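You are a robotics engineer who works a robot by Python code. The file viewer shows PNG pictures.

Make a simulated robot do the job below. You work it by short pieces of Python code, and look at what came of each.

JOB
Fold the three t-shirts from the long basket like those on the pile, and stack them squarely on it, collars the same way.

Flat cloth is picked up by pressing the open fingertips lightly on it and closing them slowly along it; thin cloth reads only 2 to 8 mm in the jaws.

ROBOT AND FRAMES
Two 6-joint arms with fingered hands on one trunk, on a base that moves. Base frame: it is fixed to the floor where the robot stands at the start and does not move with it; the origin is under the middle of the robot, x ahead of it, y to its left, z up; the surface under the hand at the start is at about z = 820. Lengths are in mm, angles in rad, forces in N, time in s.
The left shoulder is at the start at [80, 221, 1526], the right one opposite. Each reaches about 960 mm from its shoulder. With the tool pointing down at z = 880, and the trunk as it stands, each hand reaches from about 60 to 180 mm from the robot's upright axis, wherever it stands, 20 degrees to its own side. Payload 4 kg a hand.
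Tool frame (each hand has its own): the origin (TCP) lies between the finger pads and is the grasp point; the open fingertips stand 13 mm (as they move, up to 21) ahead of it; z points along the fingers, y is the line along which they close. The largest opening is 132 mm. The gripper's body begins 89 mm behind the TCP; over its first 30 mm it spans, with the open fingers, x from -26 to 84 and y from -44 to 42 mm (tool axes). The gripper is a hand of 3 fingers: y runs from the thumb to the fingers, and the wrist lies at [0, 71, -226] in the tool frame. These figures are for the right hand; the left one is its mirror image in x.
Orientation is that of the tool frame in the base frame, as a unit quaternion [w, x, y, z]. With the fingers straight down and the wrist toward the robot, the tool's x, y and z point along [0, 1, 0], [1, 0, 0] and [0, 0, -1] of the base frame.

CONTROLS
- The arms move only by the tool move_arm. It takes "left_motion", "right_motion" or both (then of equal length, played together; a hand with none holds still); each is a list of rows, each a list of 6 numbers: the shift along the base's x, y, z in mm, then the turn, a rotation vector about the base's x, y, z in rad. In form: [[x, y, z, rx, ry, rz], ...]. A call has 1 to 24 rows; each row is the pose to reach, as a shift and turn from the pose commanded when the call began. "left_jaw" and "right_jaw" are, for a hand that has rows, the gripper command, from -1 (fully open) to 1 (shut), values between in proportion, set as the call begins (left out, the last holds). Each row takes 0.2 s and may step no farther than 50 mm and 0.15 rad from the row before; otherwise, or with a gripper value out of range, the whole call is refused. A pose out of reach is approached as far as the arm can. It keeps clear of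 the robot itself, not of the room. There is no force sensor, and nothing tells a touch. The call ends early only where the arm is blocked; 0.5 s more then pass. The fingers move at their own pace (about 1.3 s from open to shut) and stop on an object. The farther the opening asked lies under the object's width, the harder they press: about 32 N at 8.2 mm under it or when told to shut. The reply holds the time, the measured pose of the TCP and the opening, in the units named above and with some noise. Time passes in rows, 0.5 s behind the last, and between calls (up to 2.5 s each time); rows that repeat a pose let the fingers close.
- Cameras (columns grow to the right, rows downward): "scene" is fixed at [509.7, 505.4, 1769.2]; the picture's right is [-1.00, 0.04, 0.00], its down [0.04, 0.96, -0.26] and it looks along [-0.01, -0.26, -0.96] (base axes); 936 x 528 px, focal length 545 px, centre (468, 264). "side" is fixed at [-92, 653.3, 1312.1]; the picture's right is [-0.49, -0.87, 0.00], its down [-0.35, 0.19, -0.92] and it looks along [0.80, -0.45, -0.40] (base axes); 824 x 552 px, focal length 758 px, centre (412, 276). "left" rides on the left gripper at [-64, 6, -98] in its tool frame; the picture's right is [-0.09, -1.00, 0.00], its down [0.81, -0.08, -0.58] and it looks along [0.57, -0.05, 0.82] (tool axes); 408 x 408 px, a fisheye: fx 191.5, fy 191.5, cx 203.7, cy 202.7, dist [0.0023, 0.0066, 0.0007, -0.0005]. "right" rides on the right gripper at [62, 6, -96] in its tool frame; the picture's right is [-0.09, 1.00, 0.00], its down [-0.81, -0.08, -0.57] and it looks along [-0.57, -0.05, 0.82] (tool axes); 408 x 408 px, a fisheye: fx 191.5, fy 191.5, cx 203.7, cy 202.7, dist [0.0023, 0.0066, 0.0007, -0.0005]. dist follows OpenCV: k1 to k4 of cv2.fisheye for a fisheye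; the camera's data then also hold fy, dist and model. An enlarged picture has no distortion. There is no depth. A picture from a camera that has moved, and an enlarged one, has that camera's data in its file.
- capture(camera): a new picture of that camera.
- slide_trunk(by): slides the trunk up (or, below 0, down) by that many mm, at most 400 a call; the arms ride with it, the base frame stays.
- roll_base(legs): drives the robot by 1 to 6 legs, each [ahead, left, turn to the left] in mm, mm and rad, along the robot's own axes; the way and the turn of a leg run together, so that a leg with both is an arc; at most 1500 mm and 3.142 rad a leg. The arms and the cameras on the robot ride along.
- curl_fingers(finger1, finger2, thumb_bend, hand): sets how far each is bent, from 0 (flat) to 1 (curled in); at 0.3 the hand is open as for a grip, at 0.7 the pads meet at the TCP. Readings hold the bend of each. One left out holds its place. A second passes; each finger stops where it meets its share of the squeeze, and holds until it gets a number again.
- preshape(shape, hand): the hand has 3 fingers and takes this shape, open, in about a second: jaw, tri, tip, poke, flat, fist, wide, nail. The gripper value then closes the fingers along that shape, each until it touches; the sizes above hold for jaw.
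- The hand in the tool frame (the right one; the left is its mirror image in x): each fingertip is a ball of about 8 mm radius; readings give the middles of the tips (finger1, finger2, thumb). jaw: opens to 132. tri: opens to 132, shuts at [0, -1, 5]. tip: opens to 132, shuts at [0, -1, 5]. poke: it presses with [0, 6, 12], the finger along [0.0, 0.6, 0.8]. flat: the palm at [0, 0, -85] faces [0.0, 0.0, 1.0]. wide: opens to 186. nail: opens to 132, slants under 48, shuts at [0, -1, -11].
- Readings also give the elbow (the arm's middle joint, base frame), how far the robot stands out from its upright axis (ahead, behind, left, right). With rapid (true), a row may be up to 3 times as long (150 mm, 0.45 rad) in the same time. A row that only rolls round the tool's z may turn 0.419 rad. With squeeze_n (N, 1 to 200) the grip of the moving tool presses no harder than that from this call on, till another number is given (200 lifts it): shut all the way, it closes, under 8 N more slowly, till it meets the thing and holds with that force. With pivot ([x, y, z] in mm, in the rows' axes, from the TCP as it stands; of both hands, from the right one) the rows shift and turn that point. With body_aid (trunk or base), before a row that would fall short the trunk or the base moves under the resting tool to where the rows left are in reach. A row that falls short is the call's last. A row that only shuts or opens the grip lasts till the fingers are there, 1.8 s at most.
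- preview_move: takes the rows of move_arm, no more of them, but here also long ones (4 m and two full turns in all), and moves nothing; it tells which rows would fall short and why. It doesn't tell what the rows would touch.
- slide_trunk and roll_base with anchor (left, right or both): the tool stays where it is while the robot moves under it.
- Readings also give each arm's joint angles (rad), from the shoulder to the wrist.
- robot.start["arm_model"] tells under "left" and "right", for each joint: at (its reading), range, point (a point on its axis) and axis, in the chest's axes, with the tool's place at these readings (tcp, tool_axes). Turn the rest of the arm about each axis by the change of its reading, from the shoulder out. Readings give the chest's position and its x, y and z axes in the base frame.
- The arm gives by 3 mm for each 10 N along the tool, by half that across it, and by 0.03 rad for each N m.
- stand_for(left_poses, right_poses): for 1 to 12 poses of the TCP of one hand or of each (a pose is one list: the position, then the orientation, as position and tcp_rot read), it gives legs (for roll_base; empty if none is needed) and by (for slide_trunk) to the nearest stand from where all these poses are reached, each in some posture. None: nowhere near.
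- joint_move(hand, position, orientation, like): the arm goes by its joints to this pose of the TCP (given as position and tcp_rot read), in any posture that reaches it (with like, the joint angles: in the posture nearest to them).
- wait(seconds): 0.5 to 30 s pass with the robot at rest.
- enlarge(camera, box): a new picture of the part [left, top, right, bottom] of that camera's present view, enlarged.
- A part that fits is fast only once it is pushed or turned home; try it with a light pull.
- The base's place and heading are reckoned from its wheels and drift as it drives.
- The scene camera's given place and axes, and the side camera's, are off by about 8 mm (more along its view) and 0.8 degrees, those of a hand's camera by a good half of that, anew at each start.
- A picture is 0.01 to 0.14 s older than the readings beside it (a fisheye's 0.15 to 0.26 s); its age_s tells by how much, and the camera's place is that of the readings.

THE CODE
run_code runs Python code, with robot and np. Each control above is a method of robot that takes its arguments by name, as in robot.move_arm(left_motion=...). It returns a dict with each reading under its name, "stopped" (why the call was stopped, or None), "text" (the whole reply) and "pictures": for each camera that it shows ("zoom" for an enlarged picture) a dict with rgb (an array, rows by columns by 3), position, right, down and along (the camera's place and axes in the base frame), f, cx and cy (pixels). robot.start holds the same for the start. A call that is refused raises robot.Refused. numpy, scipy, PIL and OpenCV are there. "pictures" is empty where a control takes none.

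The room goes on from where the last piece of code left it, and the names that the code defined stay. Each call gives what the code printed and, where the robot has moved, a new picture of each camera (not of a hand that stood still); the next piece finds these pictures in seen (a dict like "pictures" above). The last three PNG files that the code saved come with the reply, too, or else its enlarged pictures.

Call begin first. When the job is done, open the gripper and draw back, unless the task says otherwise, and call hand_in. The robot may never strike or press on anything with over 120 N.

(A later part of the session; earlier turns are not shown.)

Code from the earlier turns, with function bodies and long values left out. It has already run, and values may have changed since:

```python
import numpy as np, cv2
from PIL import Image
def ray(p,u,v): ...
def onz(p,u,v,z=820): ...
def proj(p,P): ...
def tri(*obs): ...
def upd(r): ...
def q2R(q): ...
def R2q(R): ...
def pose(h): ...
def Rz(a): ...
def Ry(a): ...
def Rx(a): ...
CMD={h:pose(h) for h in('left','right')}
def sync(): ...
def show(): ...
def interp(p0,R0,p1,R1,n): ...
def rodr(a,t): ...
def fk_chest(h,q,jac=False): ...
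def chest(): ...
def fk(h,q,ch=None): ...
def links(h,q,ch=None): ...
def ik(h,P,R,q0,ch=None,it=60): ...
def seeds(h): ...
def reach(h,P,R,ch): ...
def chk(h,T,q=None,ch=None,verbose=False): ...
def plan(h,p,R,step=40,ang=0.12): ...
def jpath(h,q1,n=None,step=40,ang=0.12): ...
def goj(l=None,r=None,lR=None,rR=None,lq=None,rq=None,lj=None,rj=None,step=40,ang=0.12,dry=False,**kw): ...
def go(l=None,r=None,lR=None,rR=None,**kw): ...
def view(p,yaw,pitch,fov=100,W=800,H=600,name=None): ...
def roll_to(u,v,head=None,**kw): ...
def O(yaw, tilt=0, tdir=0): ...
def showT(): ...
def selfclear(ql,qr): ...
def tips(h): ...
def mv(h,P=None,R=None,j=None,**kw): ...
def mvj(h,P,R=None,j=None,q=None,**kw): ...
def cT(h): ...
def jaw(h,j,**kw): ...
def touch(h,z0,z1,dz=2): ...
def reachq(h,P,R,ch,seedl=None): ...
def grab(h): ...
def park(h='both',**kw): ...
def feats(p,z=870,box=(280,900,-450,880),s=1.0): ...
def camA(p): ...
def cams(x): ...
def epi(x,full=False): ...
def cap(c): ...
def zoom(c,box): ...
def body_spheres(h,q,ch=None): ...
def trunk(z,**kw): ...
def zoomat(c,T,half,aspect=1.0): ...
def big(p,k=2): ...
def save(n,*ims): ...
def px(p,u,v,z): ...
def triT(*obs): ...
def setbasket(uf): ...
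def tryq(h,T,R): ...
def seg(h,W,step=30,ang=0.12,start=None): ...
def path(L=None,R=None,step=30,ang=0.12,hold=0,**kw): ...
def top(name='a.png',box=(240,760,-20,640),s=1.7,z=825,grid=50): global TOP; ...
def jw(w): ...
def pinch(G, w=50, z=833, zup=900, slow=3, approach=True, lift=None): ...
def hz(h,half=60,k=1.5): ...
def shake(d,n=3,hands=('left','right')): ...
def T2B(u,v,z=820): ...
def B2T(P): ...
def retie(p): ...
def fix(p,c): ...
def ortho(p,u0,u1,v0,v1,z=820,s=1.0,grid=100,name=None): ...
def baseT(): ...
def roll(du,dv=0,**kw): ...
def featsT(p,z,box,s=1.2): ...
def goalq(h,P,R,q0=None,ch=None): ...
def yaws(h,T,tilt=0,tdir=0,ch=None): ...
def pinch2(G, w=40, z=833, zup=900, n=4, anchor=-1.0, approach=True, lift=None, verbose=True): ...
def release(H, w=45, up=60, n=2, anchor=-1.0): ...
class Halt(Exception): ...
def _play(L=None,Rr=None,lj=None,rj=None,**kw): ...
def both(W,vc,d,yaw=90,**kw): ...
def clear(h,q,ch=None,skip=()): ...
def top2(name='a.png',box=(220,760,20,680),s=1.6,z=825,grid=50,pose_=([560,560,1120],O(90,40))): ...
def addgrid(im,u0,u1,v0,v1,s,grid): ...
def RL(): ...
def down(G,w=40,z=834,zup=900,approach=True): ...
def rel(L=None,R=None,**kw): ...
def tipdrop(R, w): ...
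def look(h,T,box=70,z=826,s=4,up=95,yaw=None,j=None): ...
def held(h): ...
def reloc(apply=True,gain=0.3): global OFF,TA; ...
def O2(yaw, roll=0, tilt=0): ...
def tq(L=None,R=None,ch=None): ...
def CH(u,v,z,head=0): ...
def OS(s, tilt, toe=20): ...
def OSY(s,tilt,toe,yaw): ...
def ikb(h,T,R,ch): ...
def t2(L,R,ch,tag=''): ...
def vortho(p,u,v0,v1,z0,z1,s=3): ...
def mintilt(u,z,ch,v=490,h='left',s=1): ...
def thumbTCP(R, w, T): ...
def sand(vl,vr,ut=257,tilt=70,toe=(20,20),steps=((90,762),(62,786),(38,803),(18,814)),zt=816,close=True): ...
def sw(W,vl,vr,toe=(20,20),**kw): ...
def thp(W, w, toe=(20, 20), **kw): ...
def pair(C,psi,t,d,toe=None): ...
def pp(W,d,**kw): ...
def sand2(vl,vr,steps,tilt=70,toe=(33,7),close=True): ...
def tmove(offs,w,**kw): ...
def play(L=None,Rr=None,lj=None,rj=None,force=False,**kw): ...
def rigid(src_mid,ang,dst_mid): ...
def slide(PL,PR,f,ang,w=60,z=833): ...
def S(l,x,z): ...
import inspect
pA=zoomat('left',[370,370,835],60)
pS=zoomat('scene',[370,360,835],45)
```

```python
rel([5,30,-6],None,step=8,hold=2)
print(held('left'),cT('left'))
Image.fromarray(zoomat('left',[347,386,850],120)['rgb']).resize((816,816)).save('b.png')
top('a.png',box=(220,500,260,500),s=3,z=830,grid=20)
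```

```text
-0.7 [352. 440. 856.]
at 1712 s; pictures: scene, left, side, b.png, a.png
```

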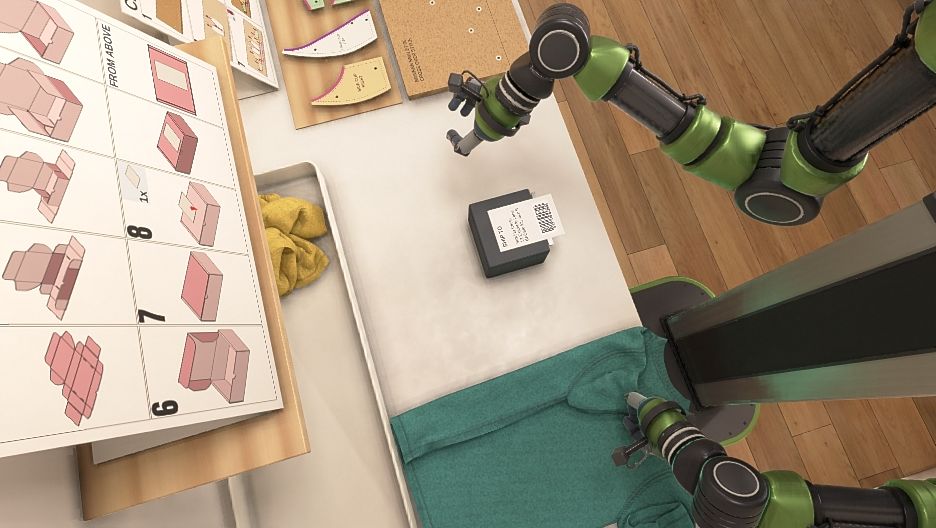

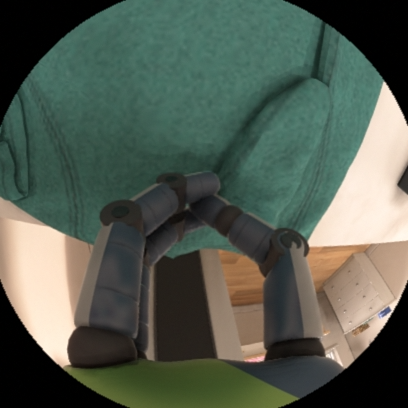

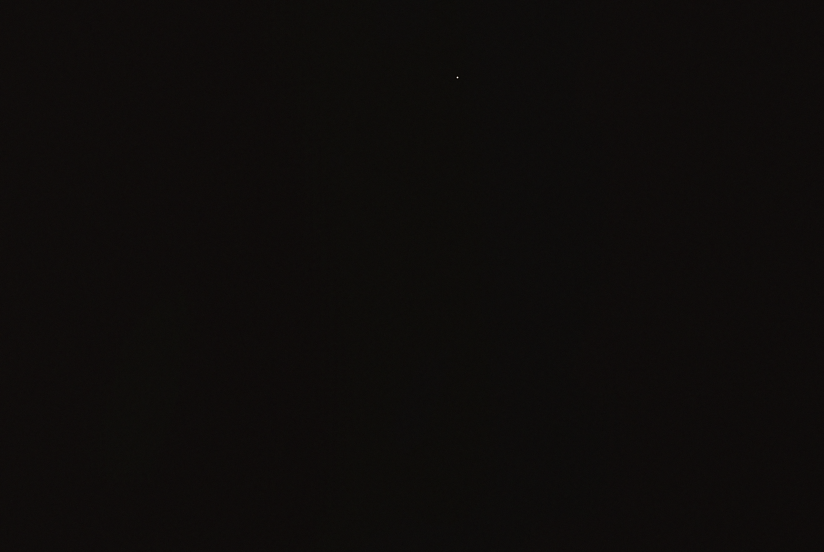

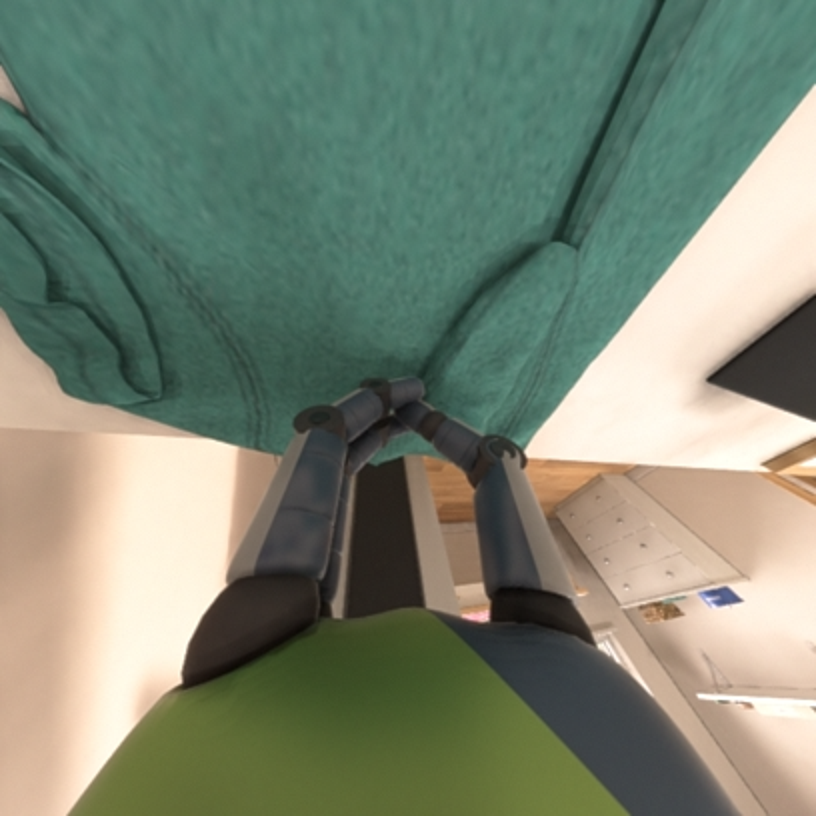

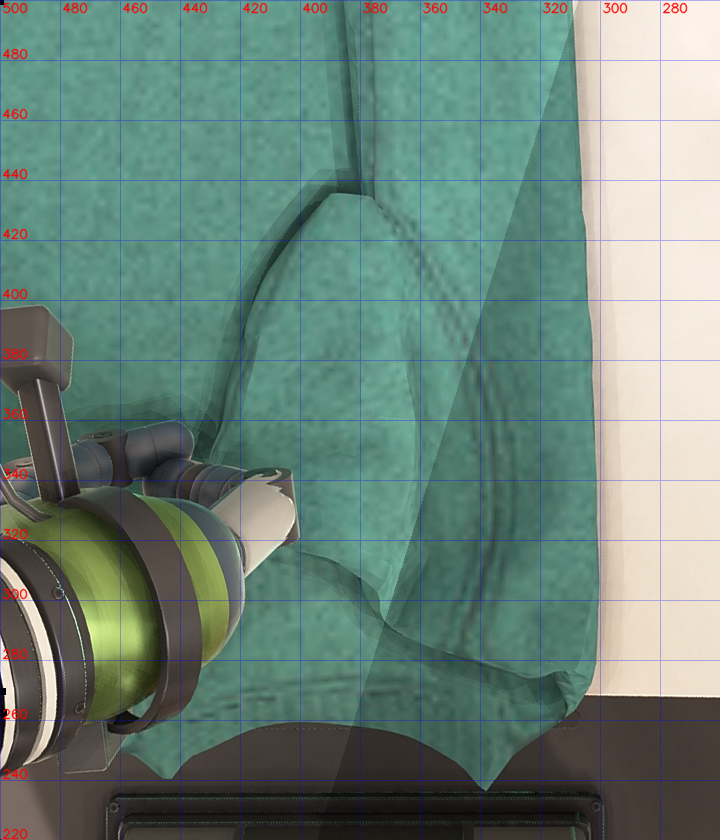

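```python
rel([0,4,-4],None,step=8)
jaw('left',jw(26));rel([[0,10,15],[20,60,90]],None,step=[8,30],hold=2)
top('a.png',box=(220,500,260,500),s=3,z=830,grid=20)
Image.fromarray(zoomat('left',[360,400,835],70)['rgb']).resize((816,816)).save('b.png')
```

```text
at 1716 s; pictures: scene, left, side, a.png, b.png
```

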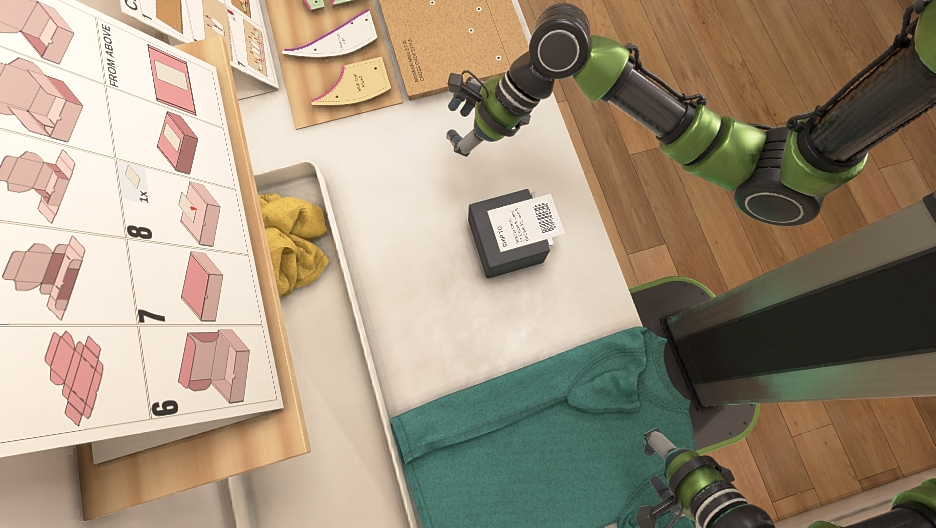

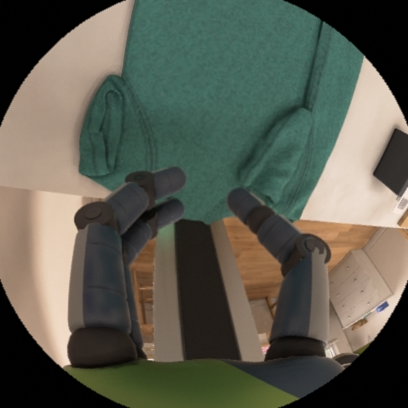

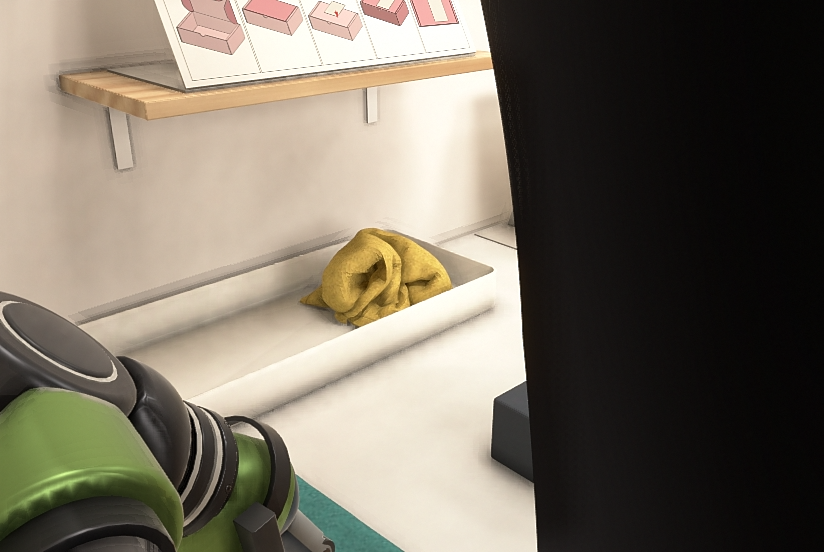

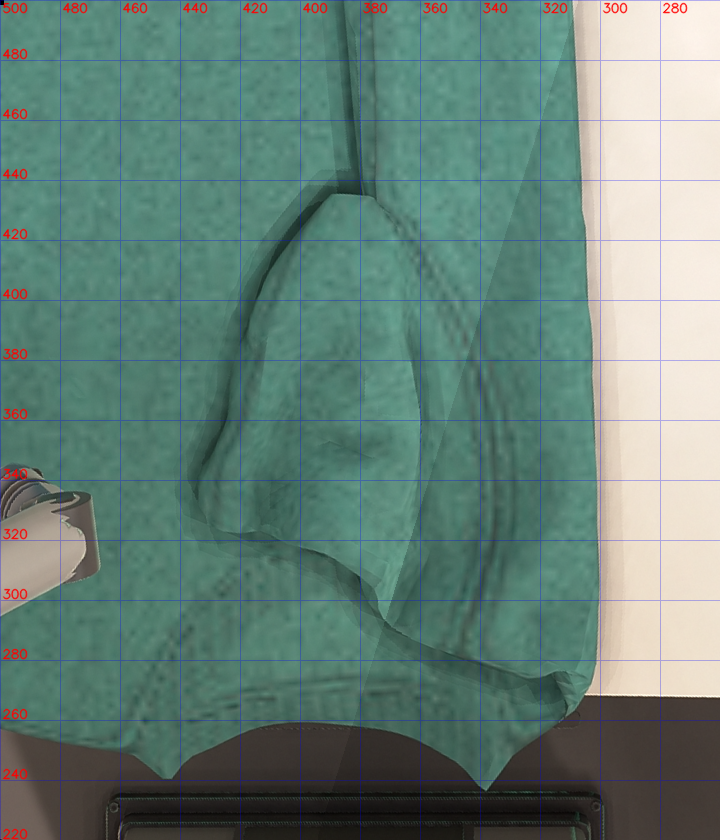

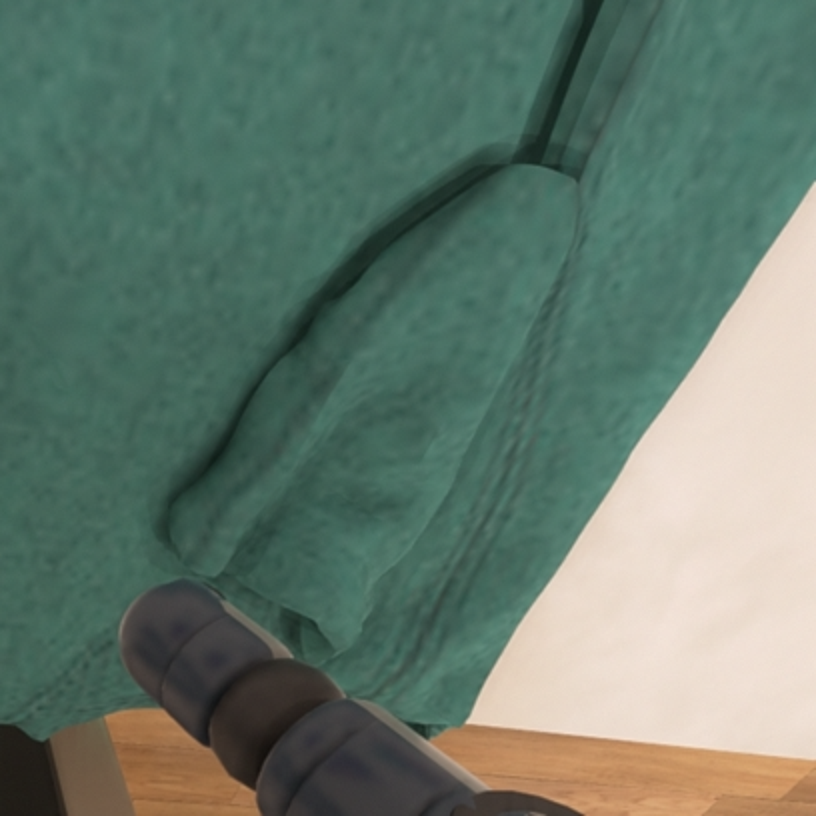

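```python
pinch2({'left':(350,408,O2(97,0))},w=24,z=843,zup=890,anchor=0,lift=8)
print(held('left'))
rel([3,26,0],None,step=8,hold=2)
Image.fromarray(cap('left')['rgb']).resize((816,816)).save('b.png')
top('a.png',box=(220,500,260,500),s=3,z=830,grid=20)
```

```text
left down [350.4 408.4 843.1] tipz [830.1 830.3 830.9]
left w 0.0 [[-12.4, -7.3, 0.7], [12.6, -6.6, -0.5], [-0.2, 8.3, -3.0]] at [350. 408. 851.]
-14.9
at 1727 s; pictures: scene, left, side, b.png, a.png
```

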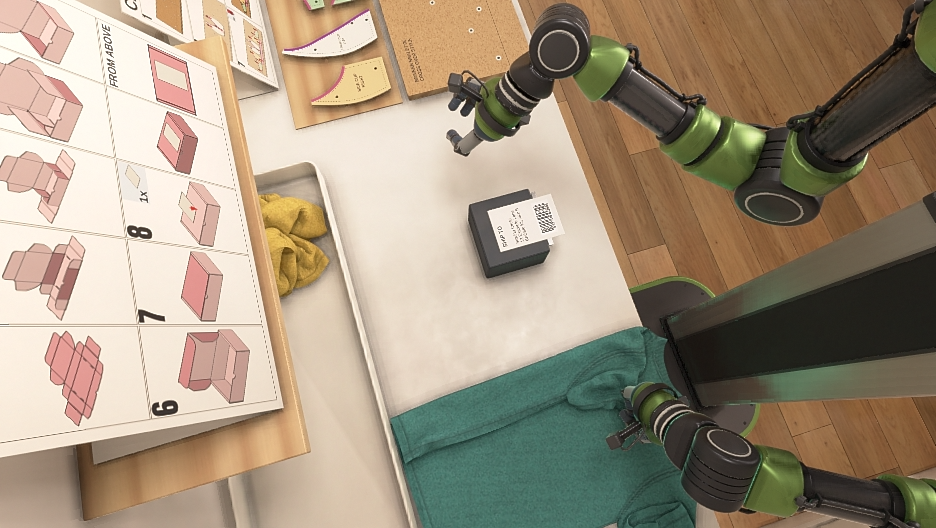

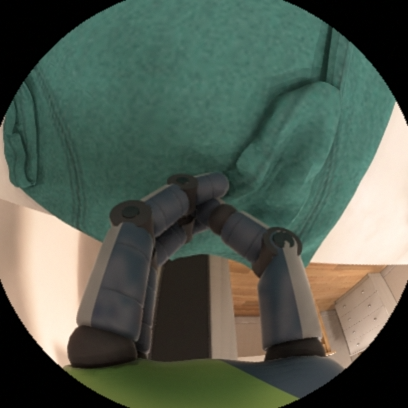

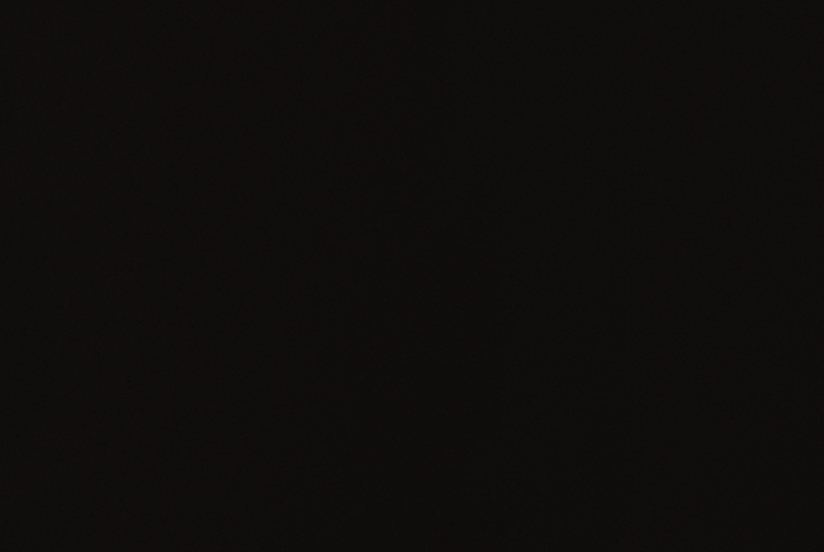

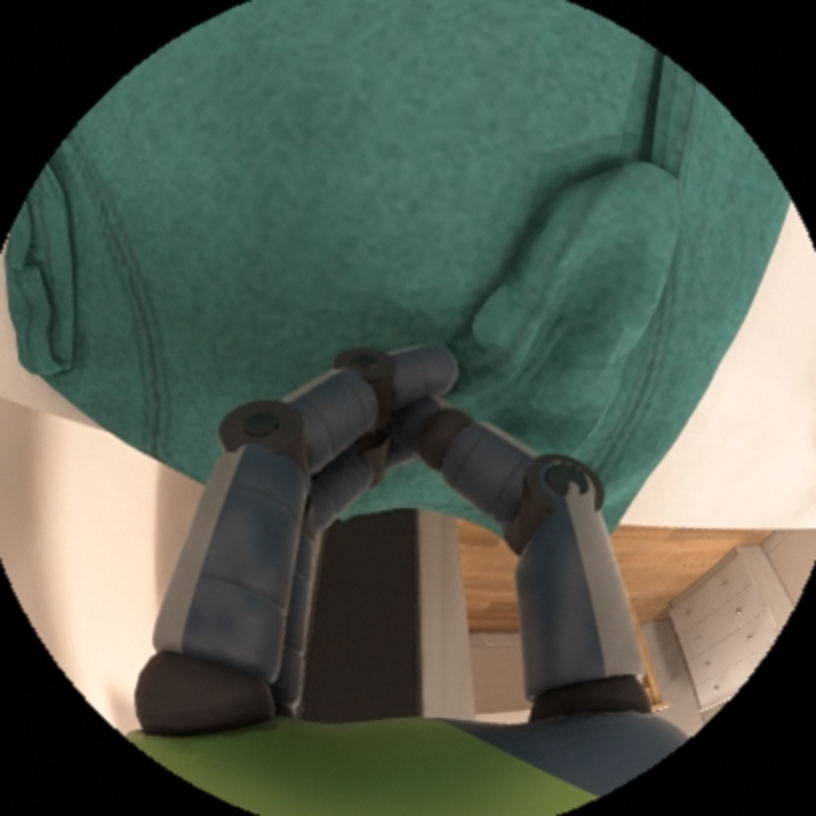

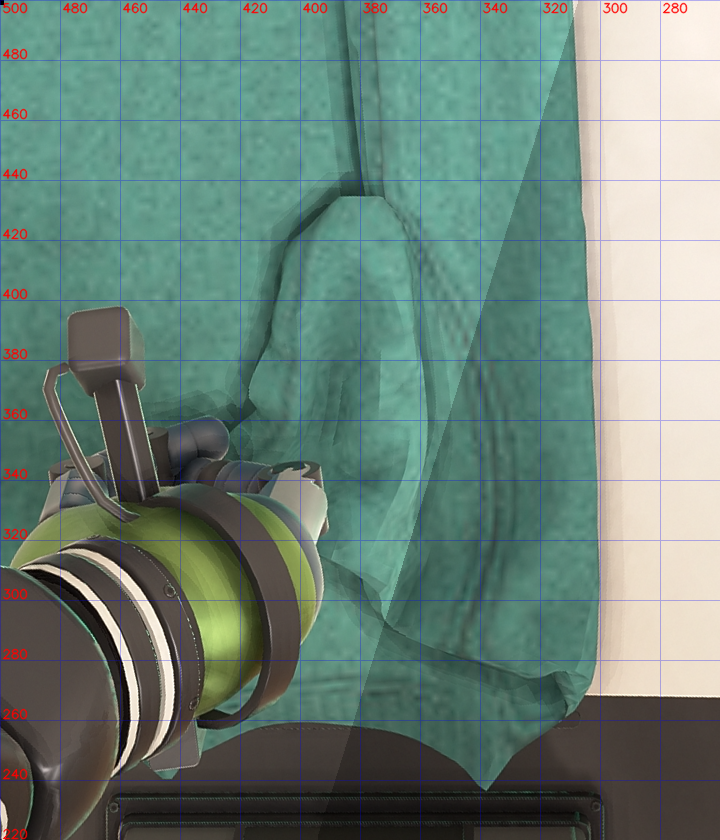

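```python
rel([0,5,25],None,step=12);jaw('left',jw(34))
rel([10,50,50],None,step=30,hold=2)
top('a.png',box=(220,500,260,500),s=3,z=830,grid=20)
pA=zoomat('left',[360,400,835],70);Image.fromarray(pA['rgb']).resize((816,816)).save('b.png')
```

```text
at 1732 s; pictures: scene, left, side, a.png, b.png
```

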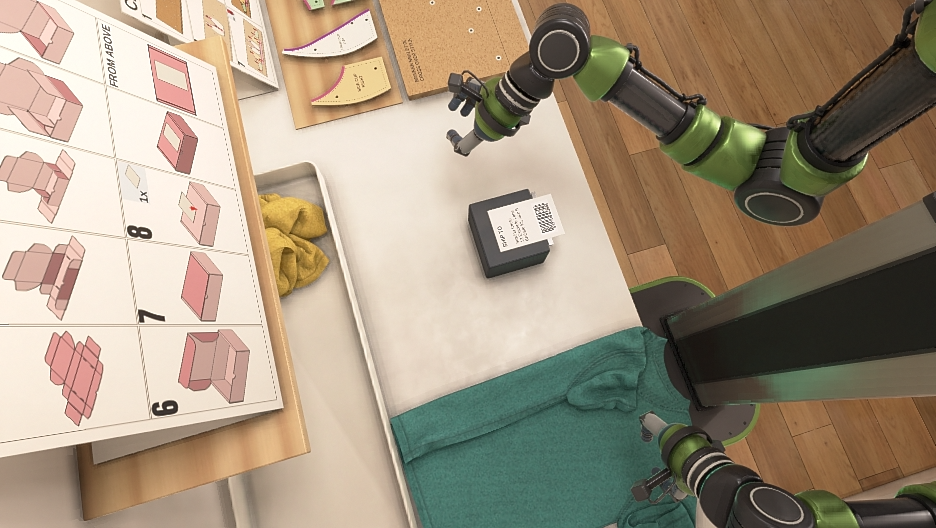

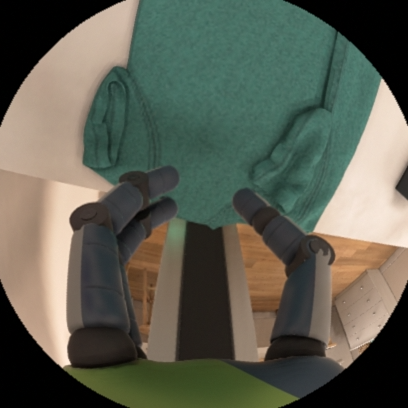

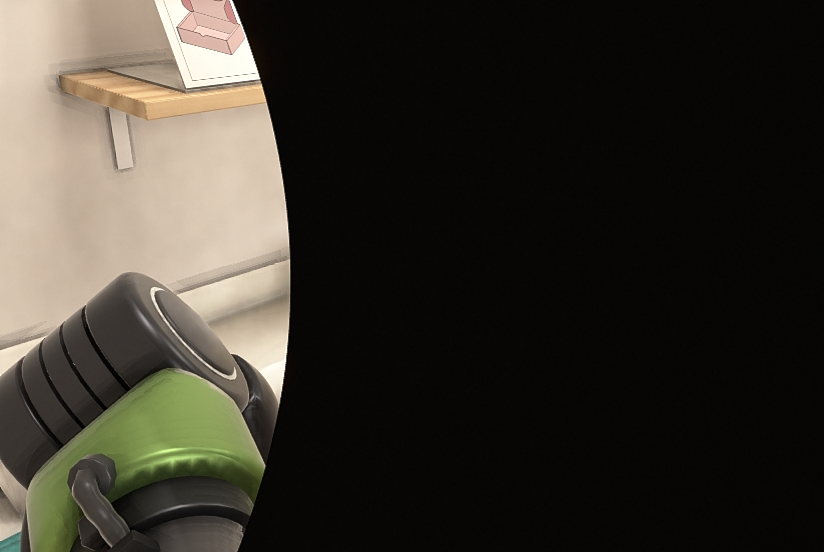

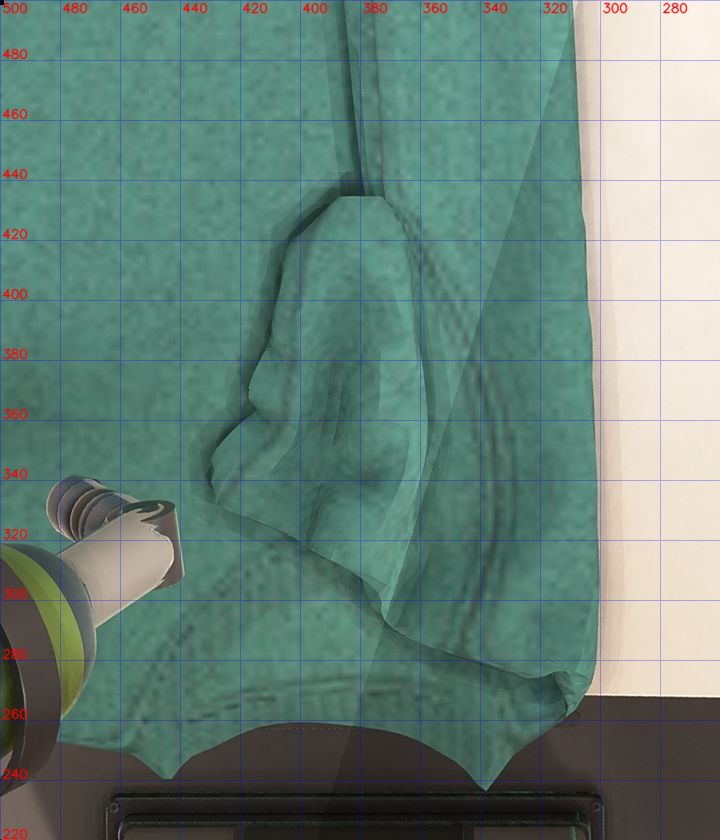

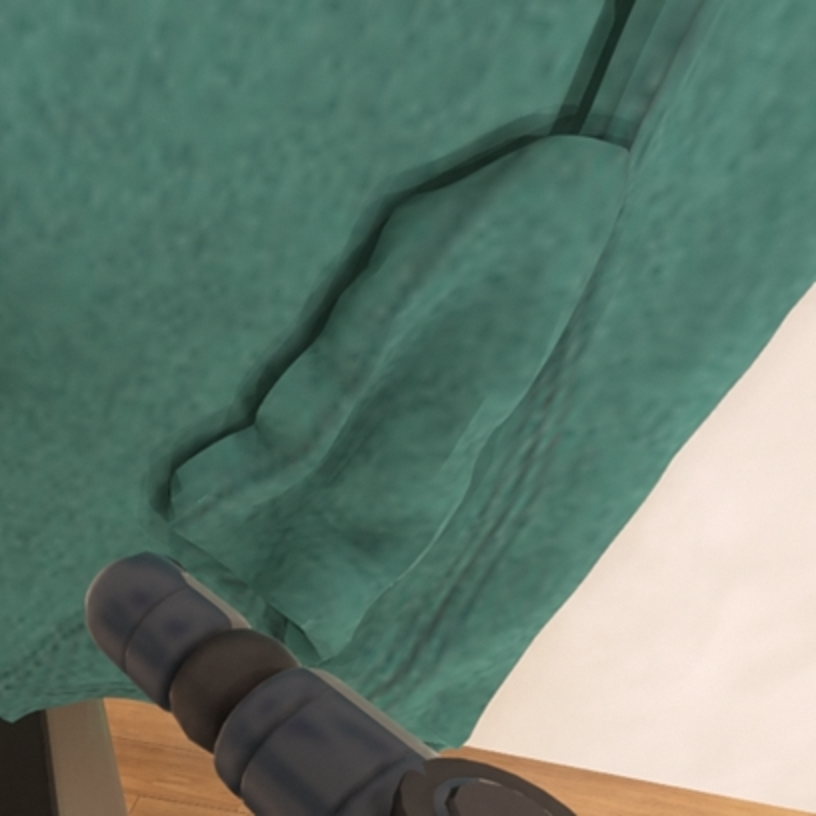

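```python
def fingTCP(R,w,P): return B2T(T2B(*P)-R.apply([0,w/2+8,5]))
def stroke(h,R,w,P0,P1,up=25):
    P0=np.array(P0,float);P1=np.array(P1,float)
    mvj(h,fingTCP(R,w,P0+[0,0,45]),R,j=jw(w))
    k='L' if h=='left' else 'R'
    path(**{k:[(fingTCP(R,w,P0+[0,0,18]),R)]},hold=2)
    e=pose(h)[0]-CMD[h][0]
    if np.linalg.norm(e)<8: CMD[h]=(CMD[h][0]+e,CMD[h][1])
    path(**{k:[(fingTCP(R,w,P0),R)]},step=7);print(np.round(tips(h),1).tolist())
    path(**{k:[(fingTCP(R,w,P1),R)]},step=7);print(np.round(tips(h),1).tolist())
    path(**{k:[(fingTCP(R,w,P1+[0,0,up]),R)]},step=12)
stroke('left',O2(97,-22),50,[354,400,834],[358,432,833.5])
rel([10,70,50],None,step=30,hold=2)
top('a.png',box=(220,500,260,500),s=3,z=830,grid=20)
pA=zoomat('left',[360,400,835],70);Image.fromarray(pA['rgb']).resize((816,816)).save('b.png')
```

```text
[[367.2, 399.7, 834.7], [342.4, 395.6, 835.6], [362.2, 336.9, 861.1]]
[[371.1, 431.1, 832.6], [346.7, 428.7, 833.6], [366.6, 370.0, 859.1]]
at 1739 s; pictures: scene, left, side, a.png, b.png
```

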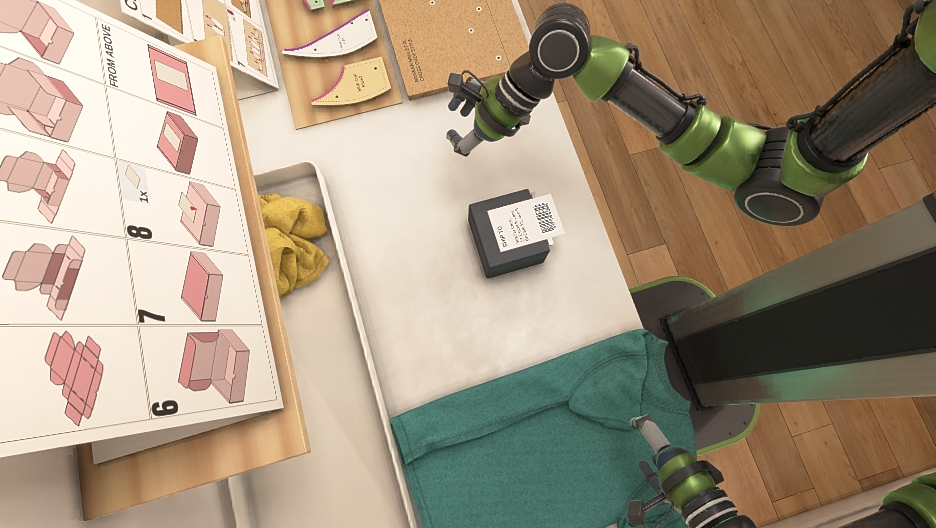

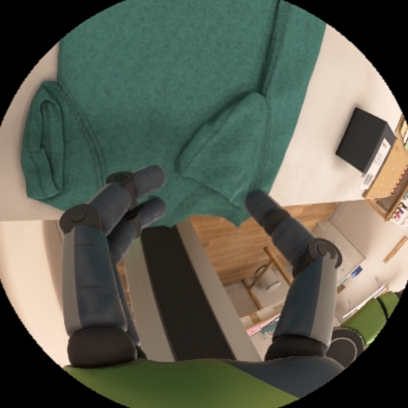

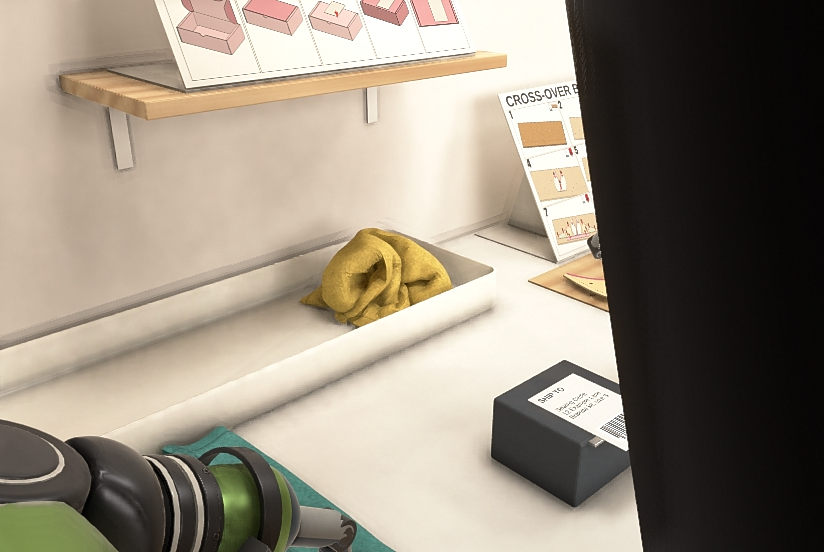

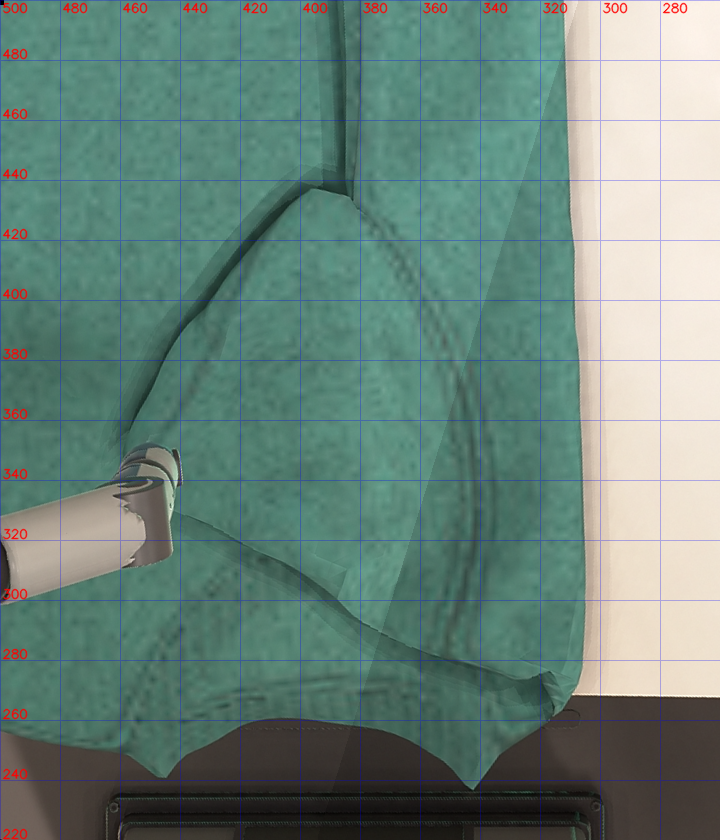

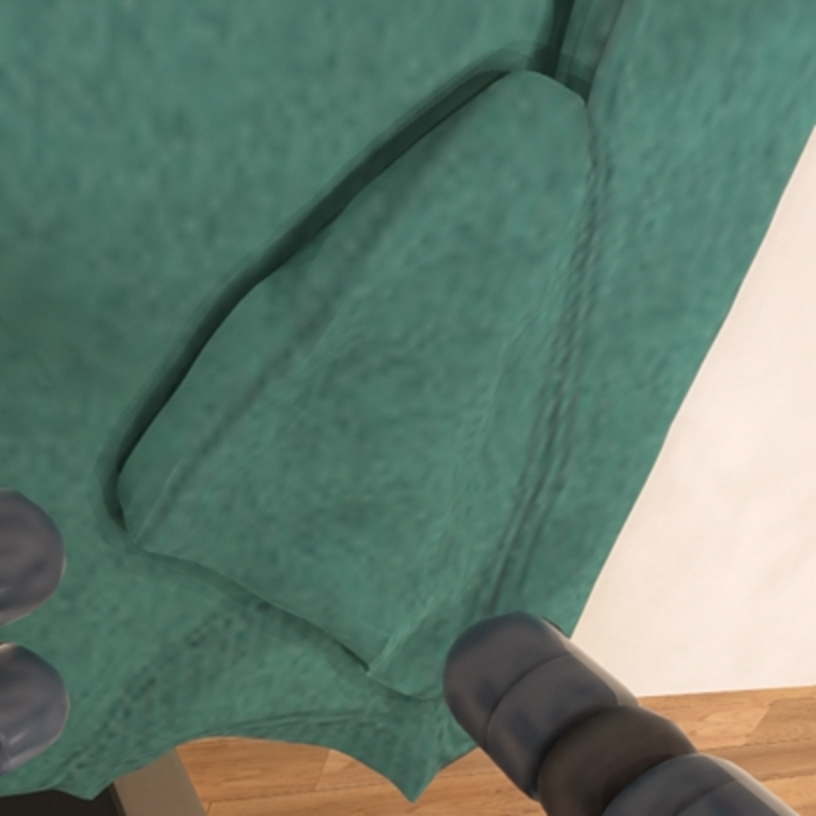

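```python
down({'left':(385,347,O2(95,0)),'right':(630,352,O2(-87,0,3))},w=36,z=837,zup=895)
rel([-2,-28,0],[-2,-28,0],step=6,hold=1)
rel([0,0,60],[0,0,60],step=25)
rel([20,80,40],[-40,-80,40],step=35)
park()
top2('a.png',box=(220,760,240,680),s=1.9,z=826,grid=20)
```

```text
left down [383.7 347.2 838.6] tipz [826. 826. 827.]
right down [630.6 352.2 837.6] tipz [825.4 823.5 825.3]
at 1754 s; pictures: scene, right, left, side, a.png
```

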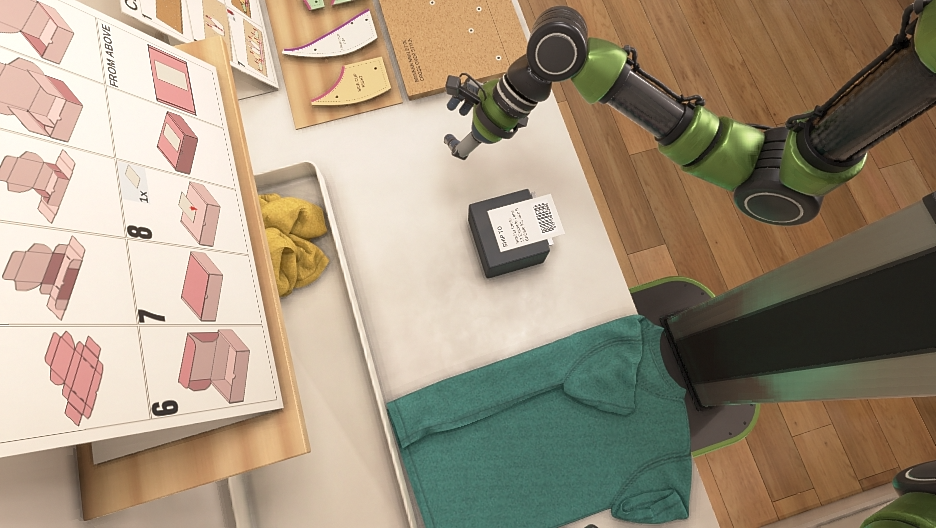

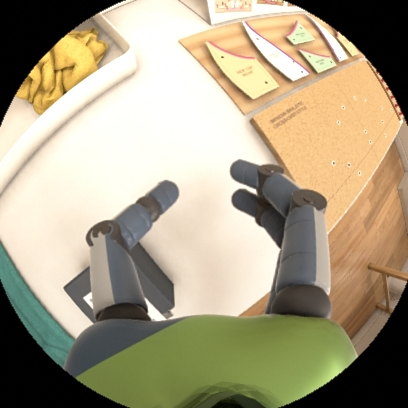

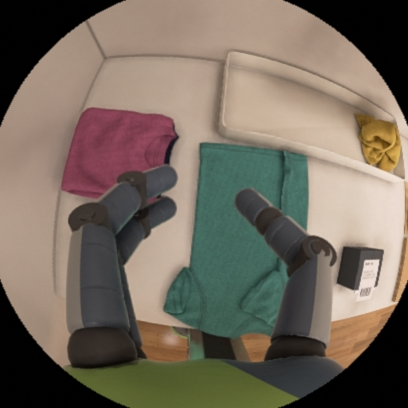

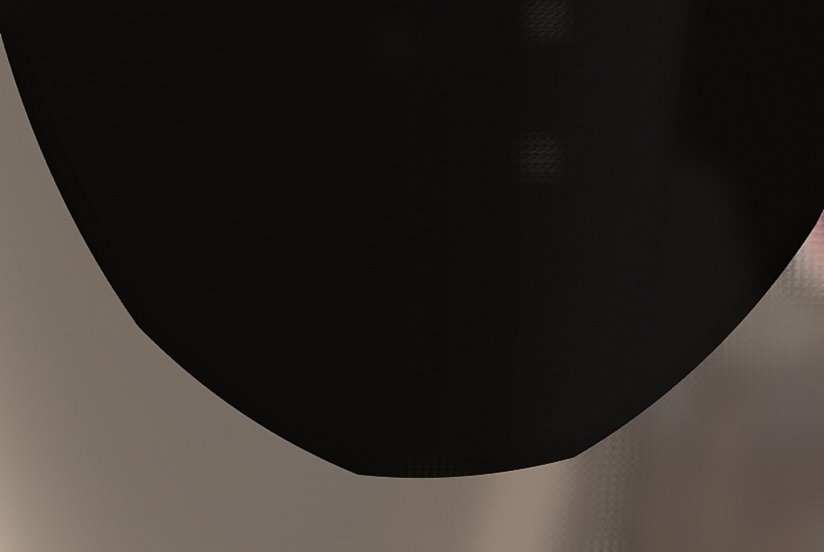

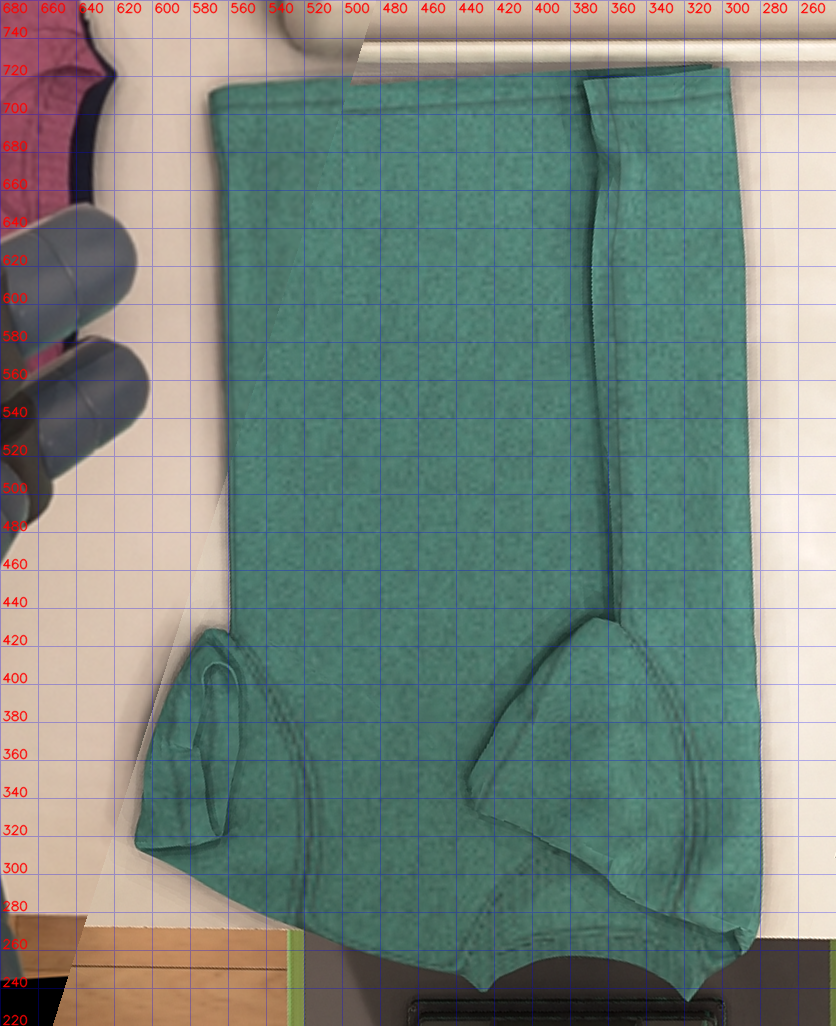

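```python
SH=dict(H=np.array([717.,396.]),th=2.8)
b=CH(60,403,1491)
tq((S(26,151,834),O2(93,0,5)),(S(385,172,834),O2(-95)),b)
tq((S(26,92,872),O2(93,25,18)),(S(385,97,890),O2(-95,8)),b)
tq((S(26,57,853),O2(93,45,26)),(S(385,26,852),O2(-95,25)),b)
b=CH(60,370,1491)
tq((S(26,151,834),O2(93,0,5)),(S(385,172,834),O2(-95)),b)
tq((S(26,92,872),O2(93,25,18)),(S(385,97,890),O2(-95,8)),b)
tq((S(26,57,853),O2(93,45,26)),(S(385,26,852),O2(-95,25)),b)
```

```text
left [np.float64(683.6547251899851), np.float64(545.5496327238707), 834] e0.001 m0.72 [-0.01, 0.46, 0.0, 0.88, 0.73, -1.29, 1.41] (29, 'fing', 'bk_f')  right [np.float64(324.0574767187024), np.float64(548.9874942514156), 834] e0.000 m0.46 [-1.02, -0.08, 0.0, 1.6, 0.37, -0.91, 2.54] (50, 'fing', 'table') self (34, 'elbow', 'wrist')
  left [np.float64(686.5368616079263), np.float64(486.620070620726), 872] e0.000 m0.91 [-0.34, 0.35, 0.0, 1.15, 0.15, -1.1, 1.87] (27, 'tip', 'bk_f')  right [np.float64(327.7212094533734), np.float64(474.077033950808), 890] e0.000 m0.63 [-0.8, -0.31, 0.0, 1.93, 0.6, -1.01, 2.31] (105, 'fing', 'table') self (27, 'fore', 'flange')
  left [np.float64(688.2466035507728), np.float64(451.6618558137758), 853] e0.000 m0.61 [-0.55, 0.55, 0.0, 0.67, -0.42, -0.89, 2.39] (20, 'tip', 'bk_f')  right [np.float64(331.1895431088619), np.float64(403.1617981995662), 852] e0.000 m0.71 [-0.32, -0.44, 0.0, 1.8, 1.18, -1.14, 1.57] (62, 'fing', 'table') self (96, 'fore', 'palm')
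  left [np.float64(683.6547251899851), np.float64(545.5496327238707), 834] e0.001 m0.68 [0.05, 0.46, 0.0, 0.88, 0.73, -1.33, 1.36] (29, 'fing', 'bk_f')  right [np.float64(324.0574767187024), np.float64(548.9874942514156), 834] e0.001 m0.41 [-1.07, -0.0, 0.0, 1.51, 0.34, -0.89, 2.6] (50, 'fing', 'table') self (19, 'elbow', 'wrist')
  left [np.float64(686.5368616079263), np.float64(486.620070620726), 872] e0.001 m0.88 [-0.28, 0.32, 0.0, 1.2, 0.18, -1.13, 1.81] (27, 'tip', 'bk_f')  right [np.float64(327.7212094533734), np.float64(474.077033950808), 890] e0.000 m0.61 [-0.88, -0.24, 0.0, 1.88, 0.54, -0.98, 2.39] (105, 'fing', 'table') self (12, 'fore', 'flange')
  left [np.float64(688.2466035507728), np.float64(451.6618558137758), 853] e0.000 m0.70 [-0.5, 0.47, 0.0, 0.8, -0.38, -0.92, 2.31] (20, 'tip', 'bk_f')  right [np.float64(331.1895431088619), np.float64(403.1617981995662), 852] e0.000 m0.74 [-0.47, -0.41, 0.0, 1.78, 1.18, -1.01, 1.65] (62, 'fing', 'table') self (79, 'fore', 'palm')
at 1754 s; pictures: none, as the robot has not moved
```

```python
mvj('left',S(26,151,900),O2(93,0,5),j=jw(32),step=45,ang=.14)
mvj('right',[360,400,960],O2(-95),j=jw(36),step=45,ang=.14)
path(R=[(S(385,172,890),O2(-95))],step=40)
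path(L=[(S(26,151,865),O2(93,0,5))],R=[(S(385,172,865),O2(-95))],step=20,hold=2)
p=zoomat('left',S(26,160,824),90);Image.fromarray(ortho(p,630,770,480,640,z=824,s=4,grid=20)).save('a.png')
p=zoomat('right',S(375,180,828),100);Image.fromarray(ortho(p,260,440,480,640,z=828,s=4,grid=20)).save('b.png');showT()
```

```text
clearance (106, 'fing', 'table', 'right', 4) self (-1, 'elbow', 'wrist', 4) margin 0.39
clearance (34, 'tip', 'bk_f', 'left', 0) self (5, 'elbow', 'wrist', 0) margin 0.40
left T [683.7, 546.0, 864.1] w 31.7 j [-0.01, 0.4, 0.0, 1.08, 0.71, -1.39, 1.5]
right T [326.3, 551.6, 865.0] w 36.3 j [-1.03, -0.09, 0.0, 1.7, 0.34, -0.99, 2.59]
baseT [ 59.8 403.1] 0.221 chestz 1491.7 t 1762.5
at 1763 s; pictures: scene, right, left, side, a.png, b.png
```

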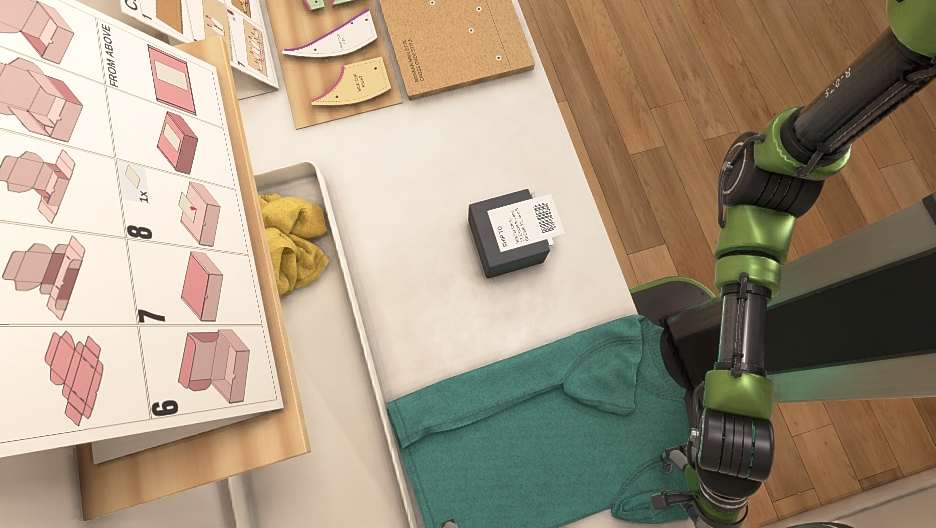

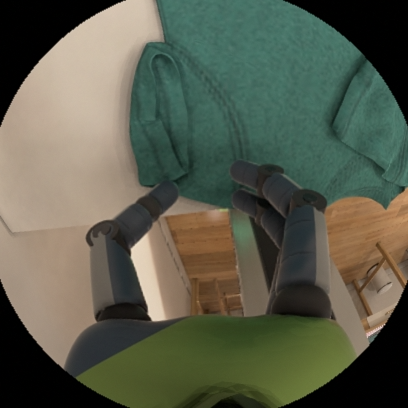

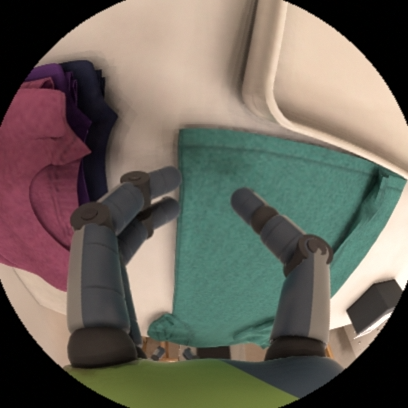

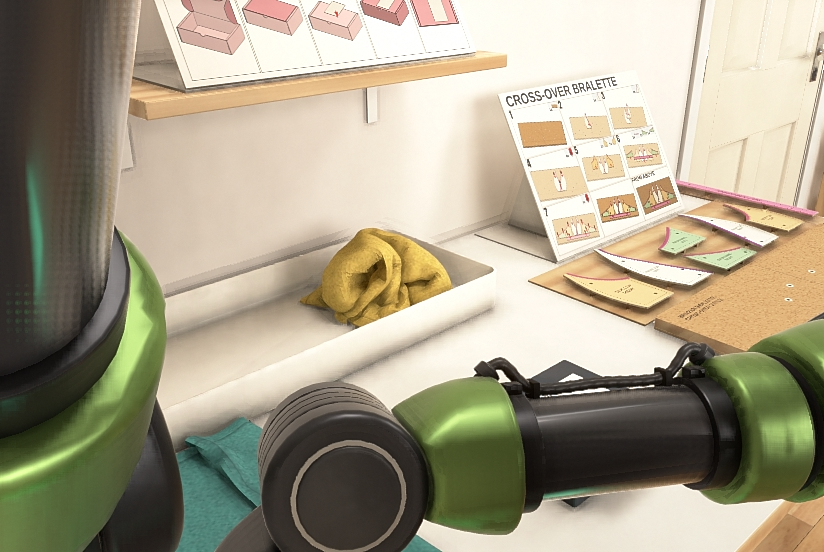

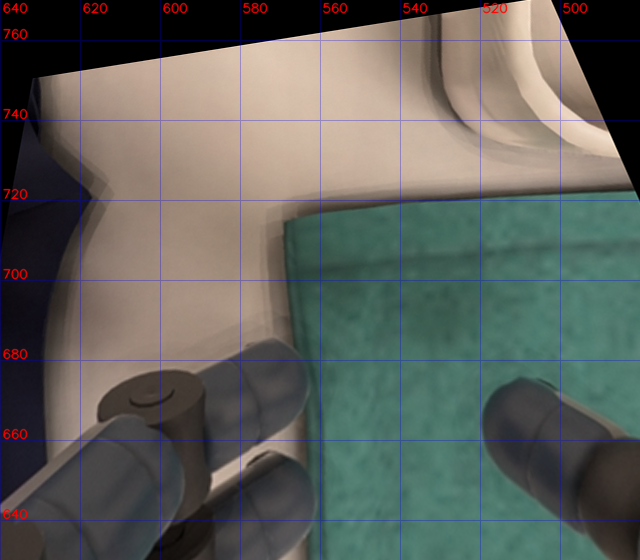

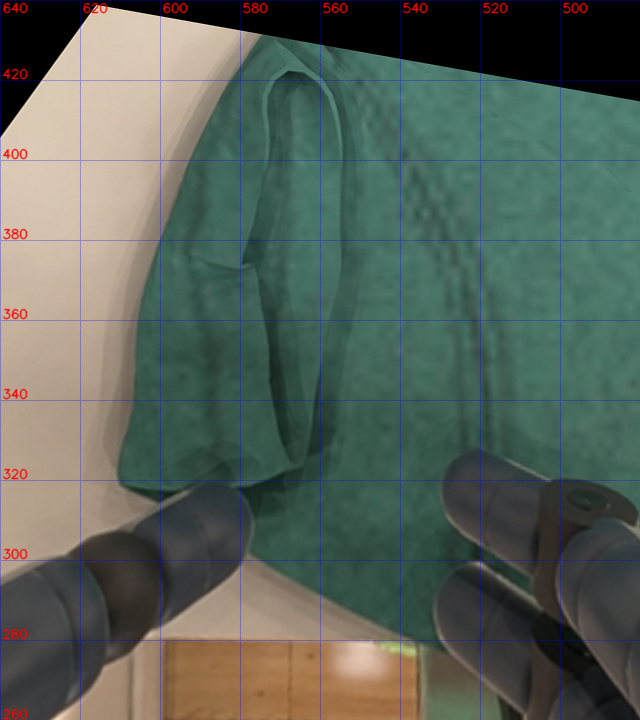

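```python
pinch2({'left':(*S(24,147,0)[:2],O2(93,0,5)),'right':(*S(383,170,0)[:2],O2(-95))},w={'left':32,'right':36},z={'left':833.5,'right':835},anchor={'left':-1,'right':1},approach=False,lift=13)
print(held('left'),held('right'))
```

```text
left down [684.  541.4 836.3] tipz [824.2 822.  824.4]
right down [325.7 548.3 836.2] tipz [823.1 822.5 824.7]
left w 4.1 [[-12.3, 1.8, 1.3], [12.4, 5.8, 3.8], [0.1, 1.4, -2.5]] at [687. 526. 846.]
right w 6.3 [[11.6, 3.2, 2.2], [-11.3, 6.2, 3.6], [0.3, -5.3, 0.5]] at [325. 529. 848.]
4.4 11.5
at 1770 s; pictures: scene, right, left, side
```

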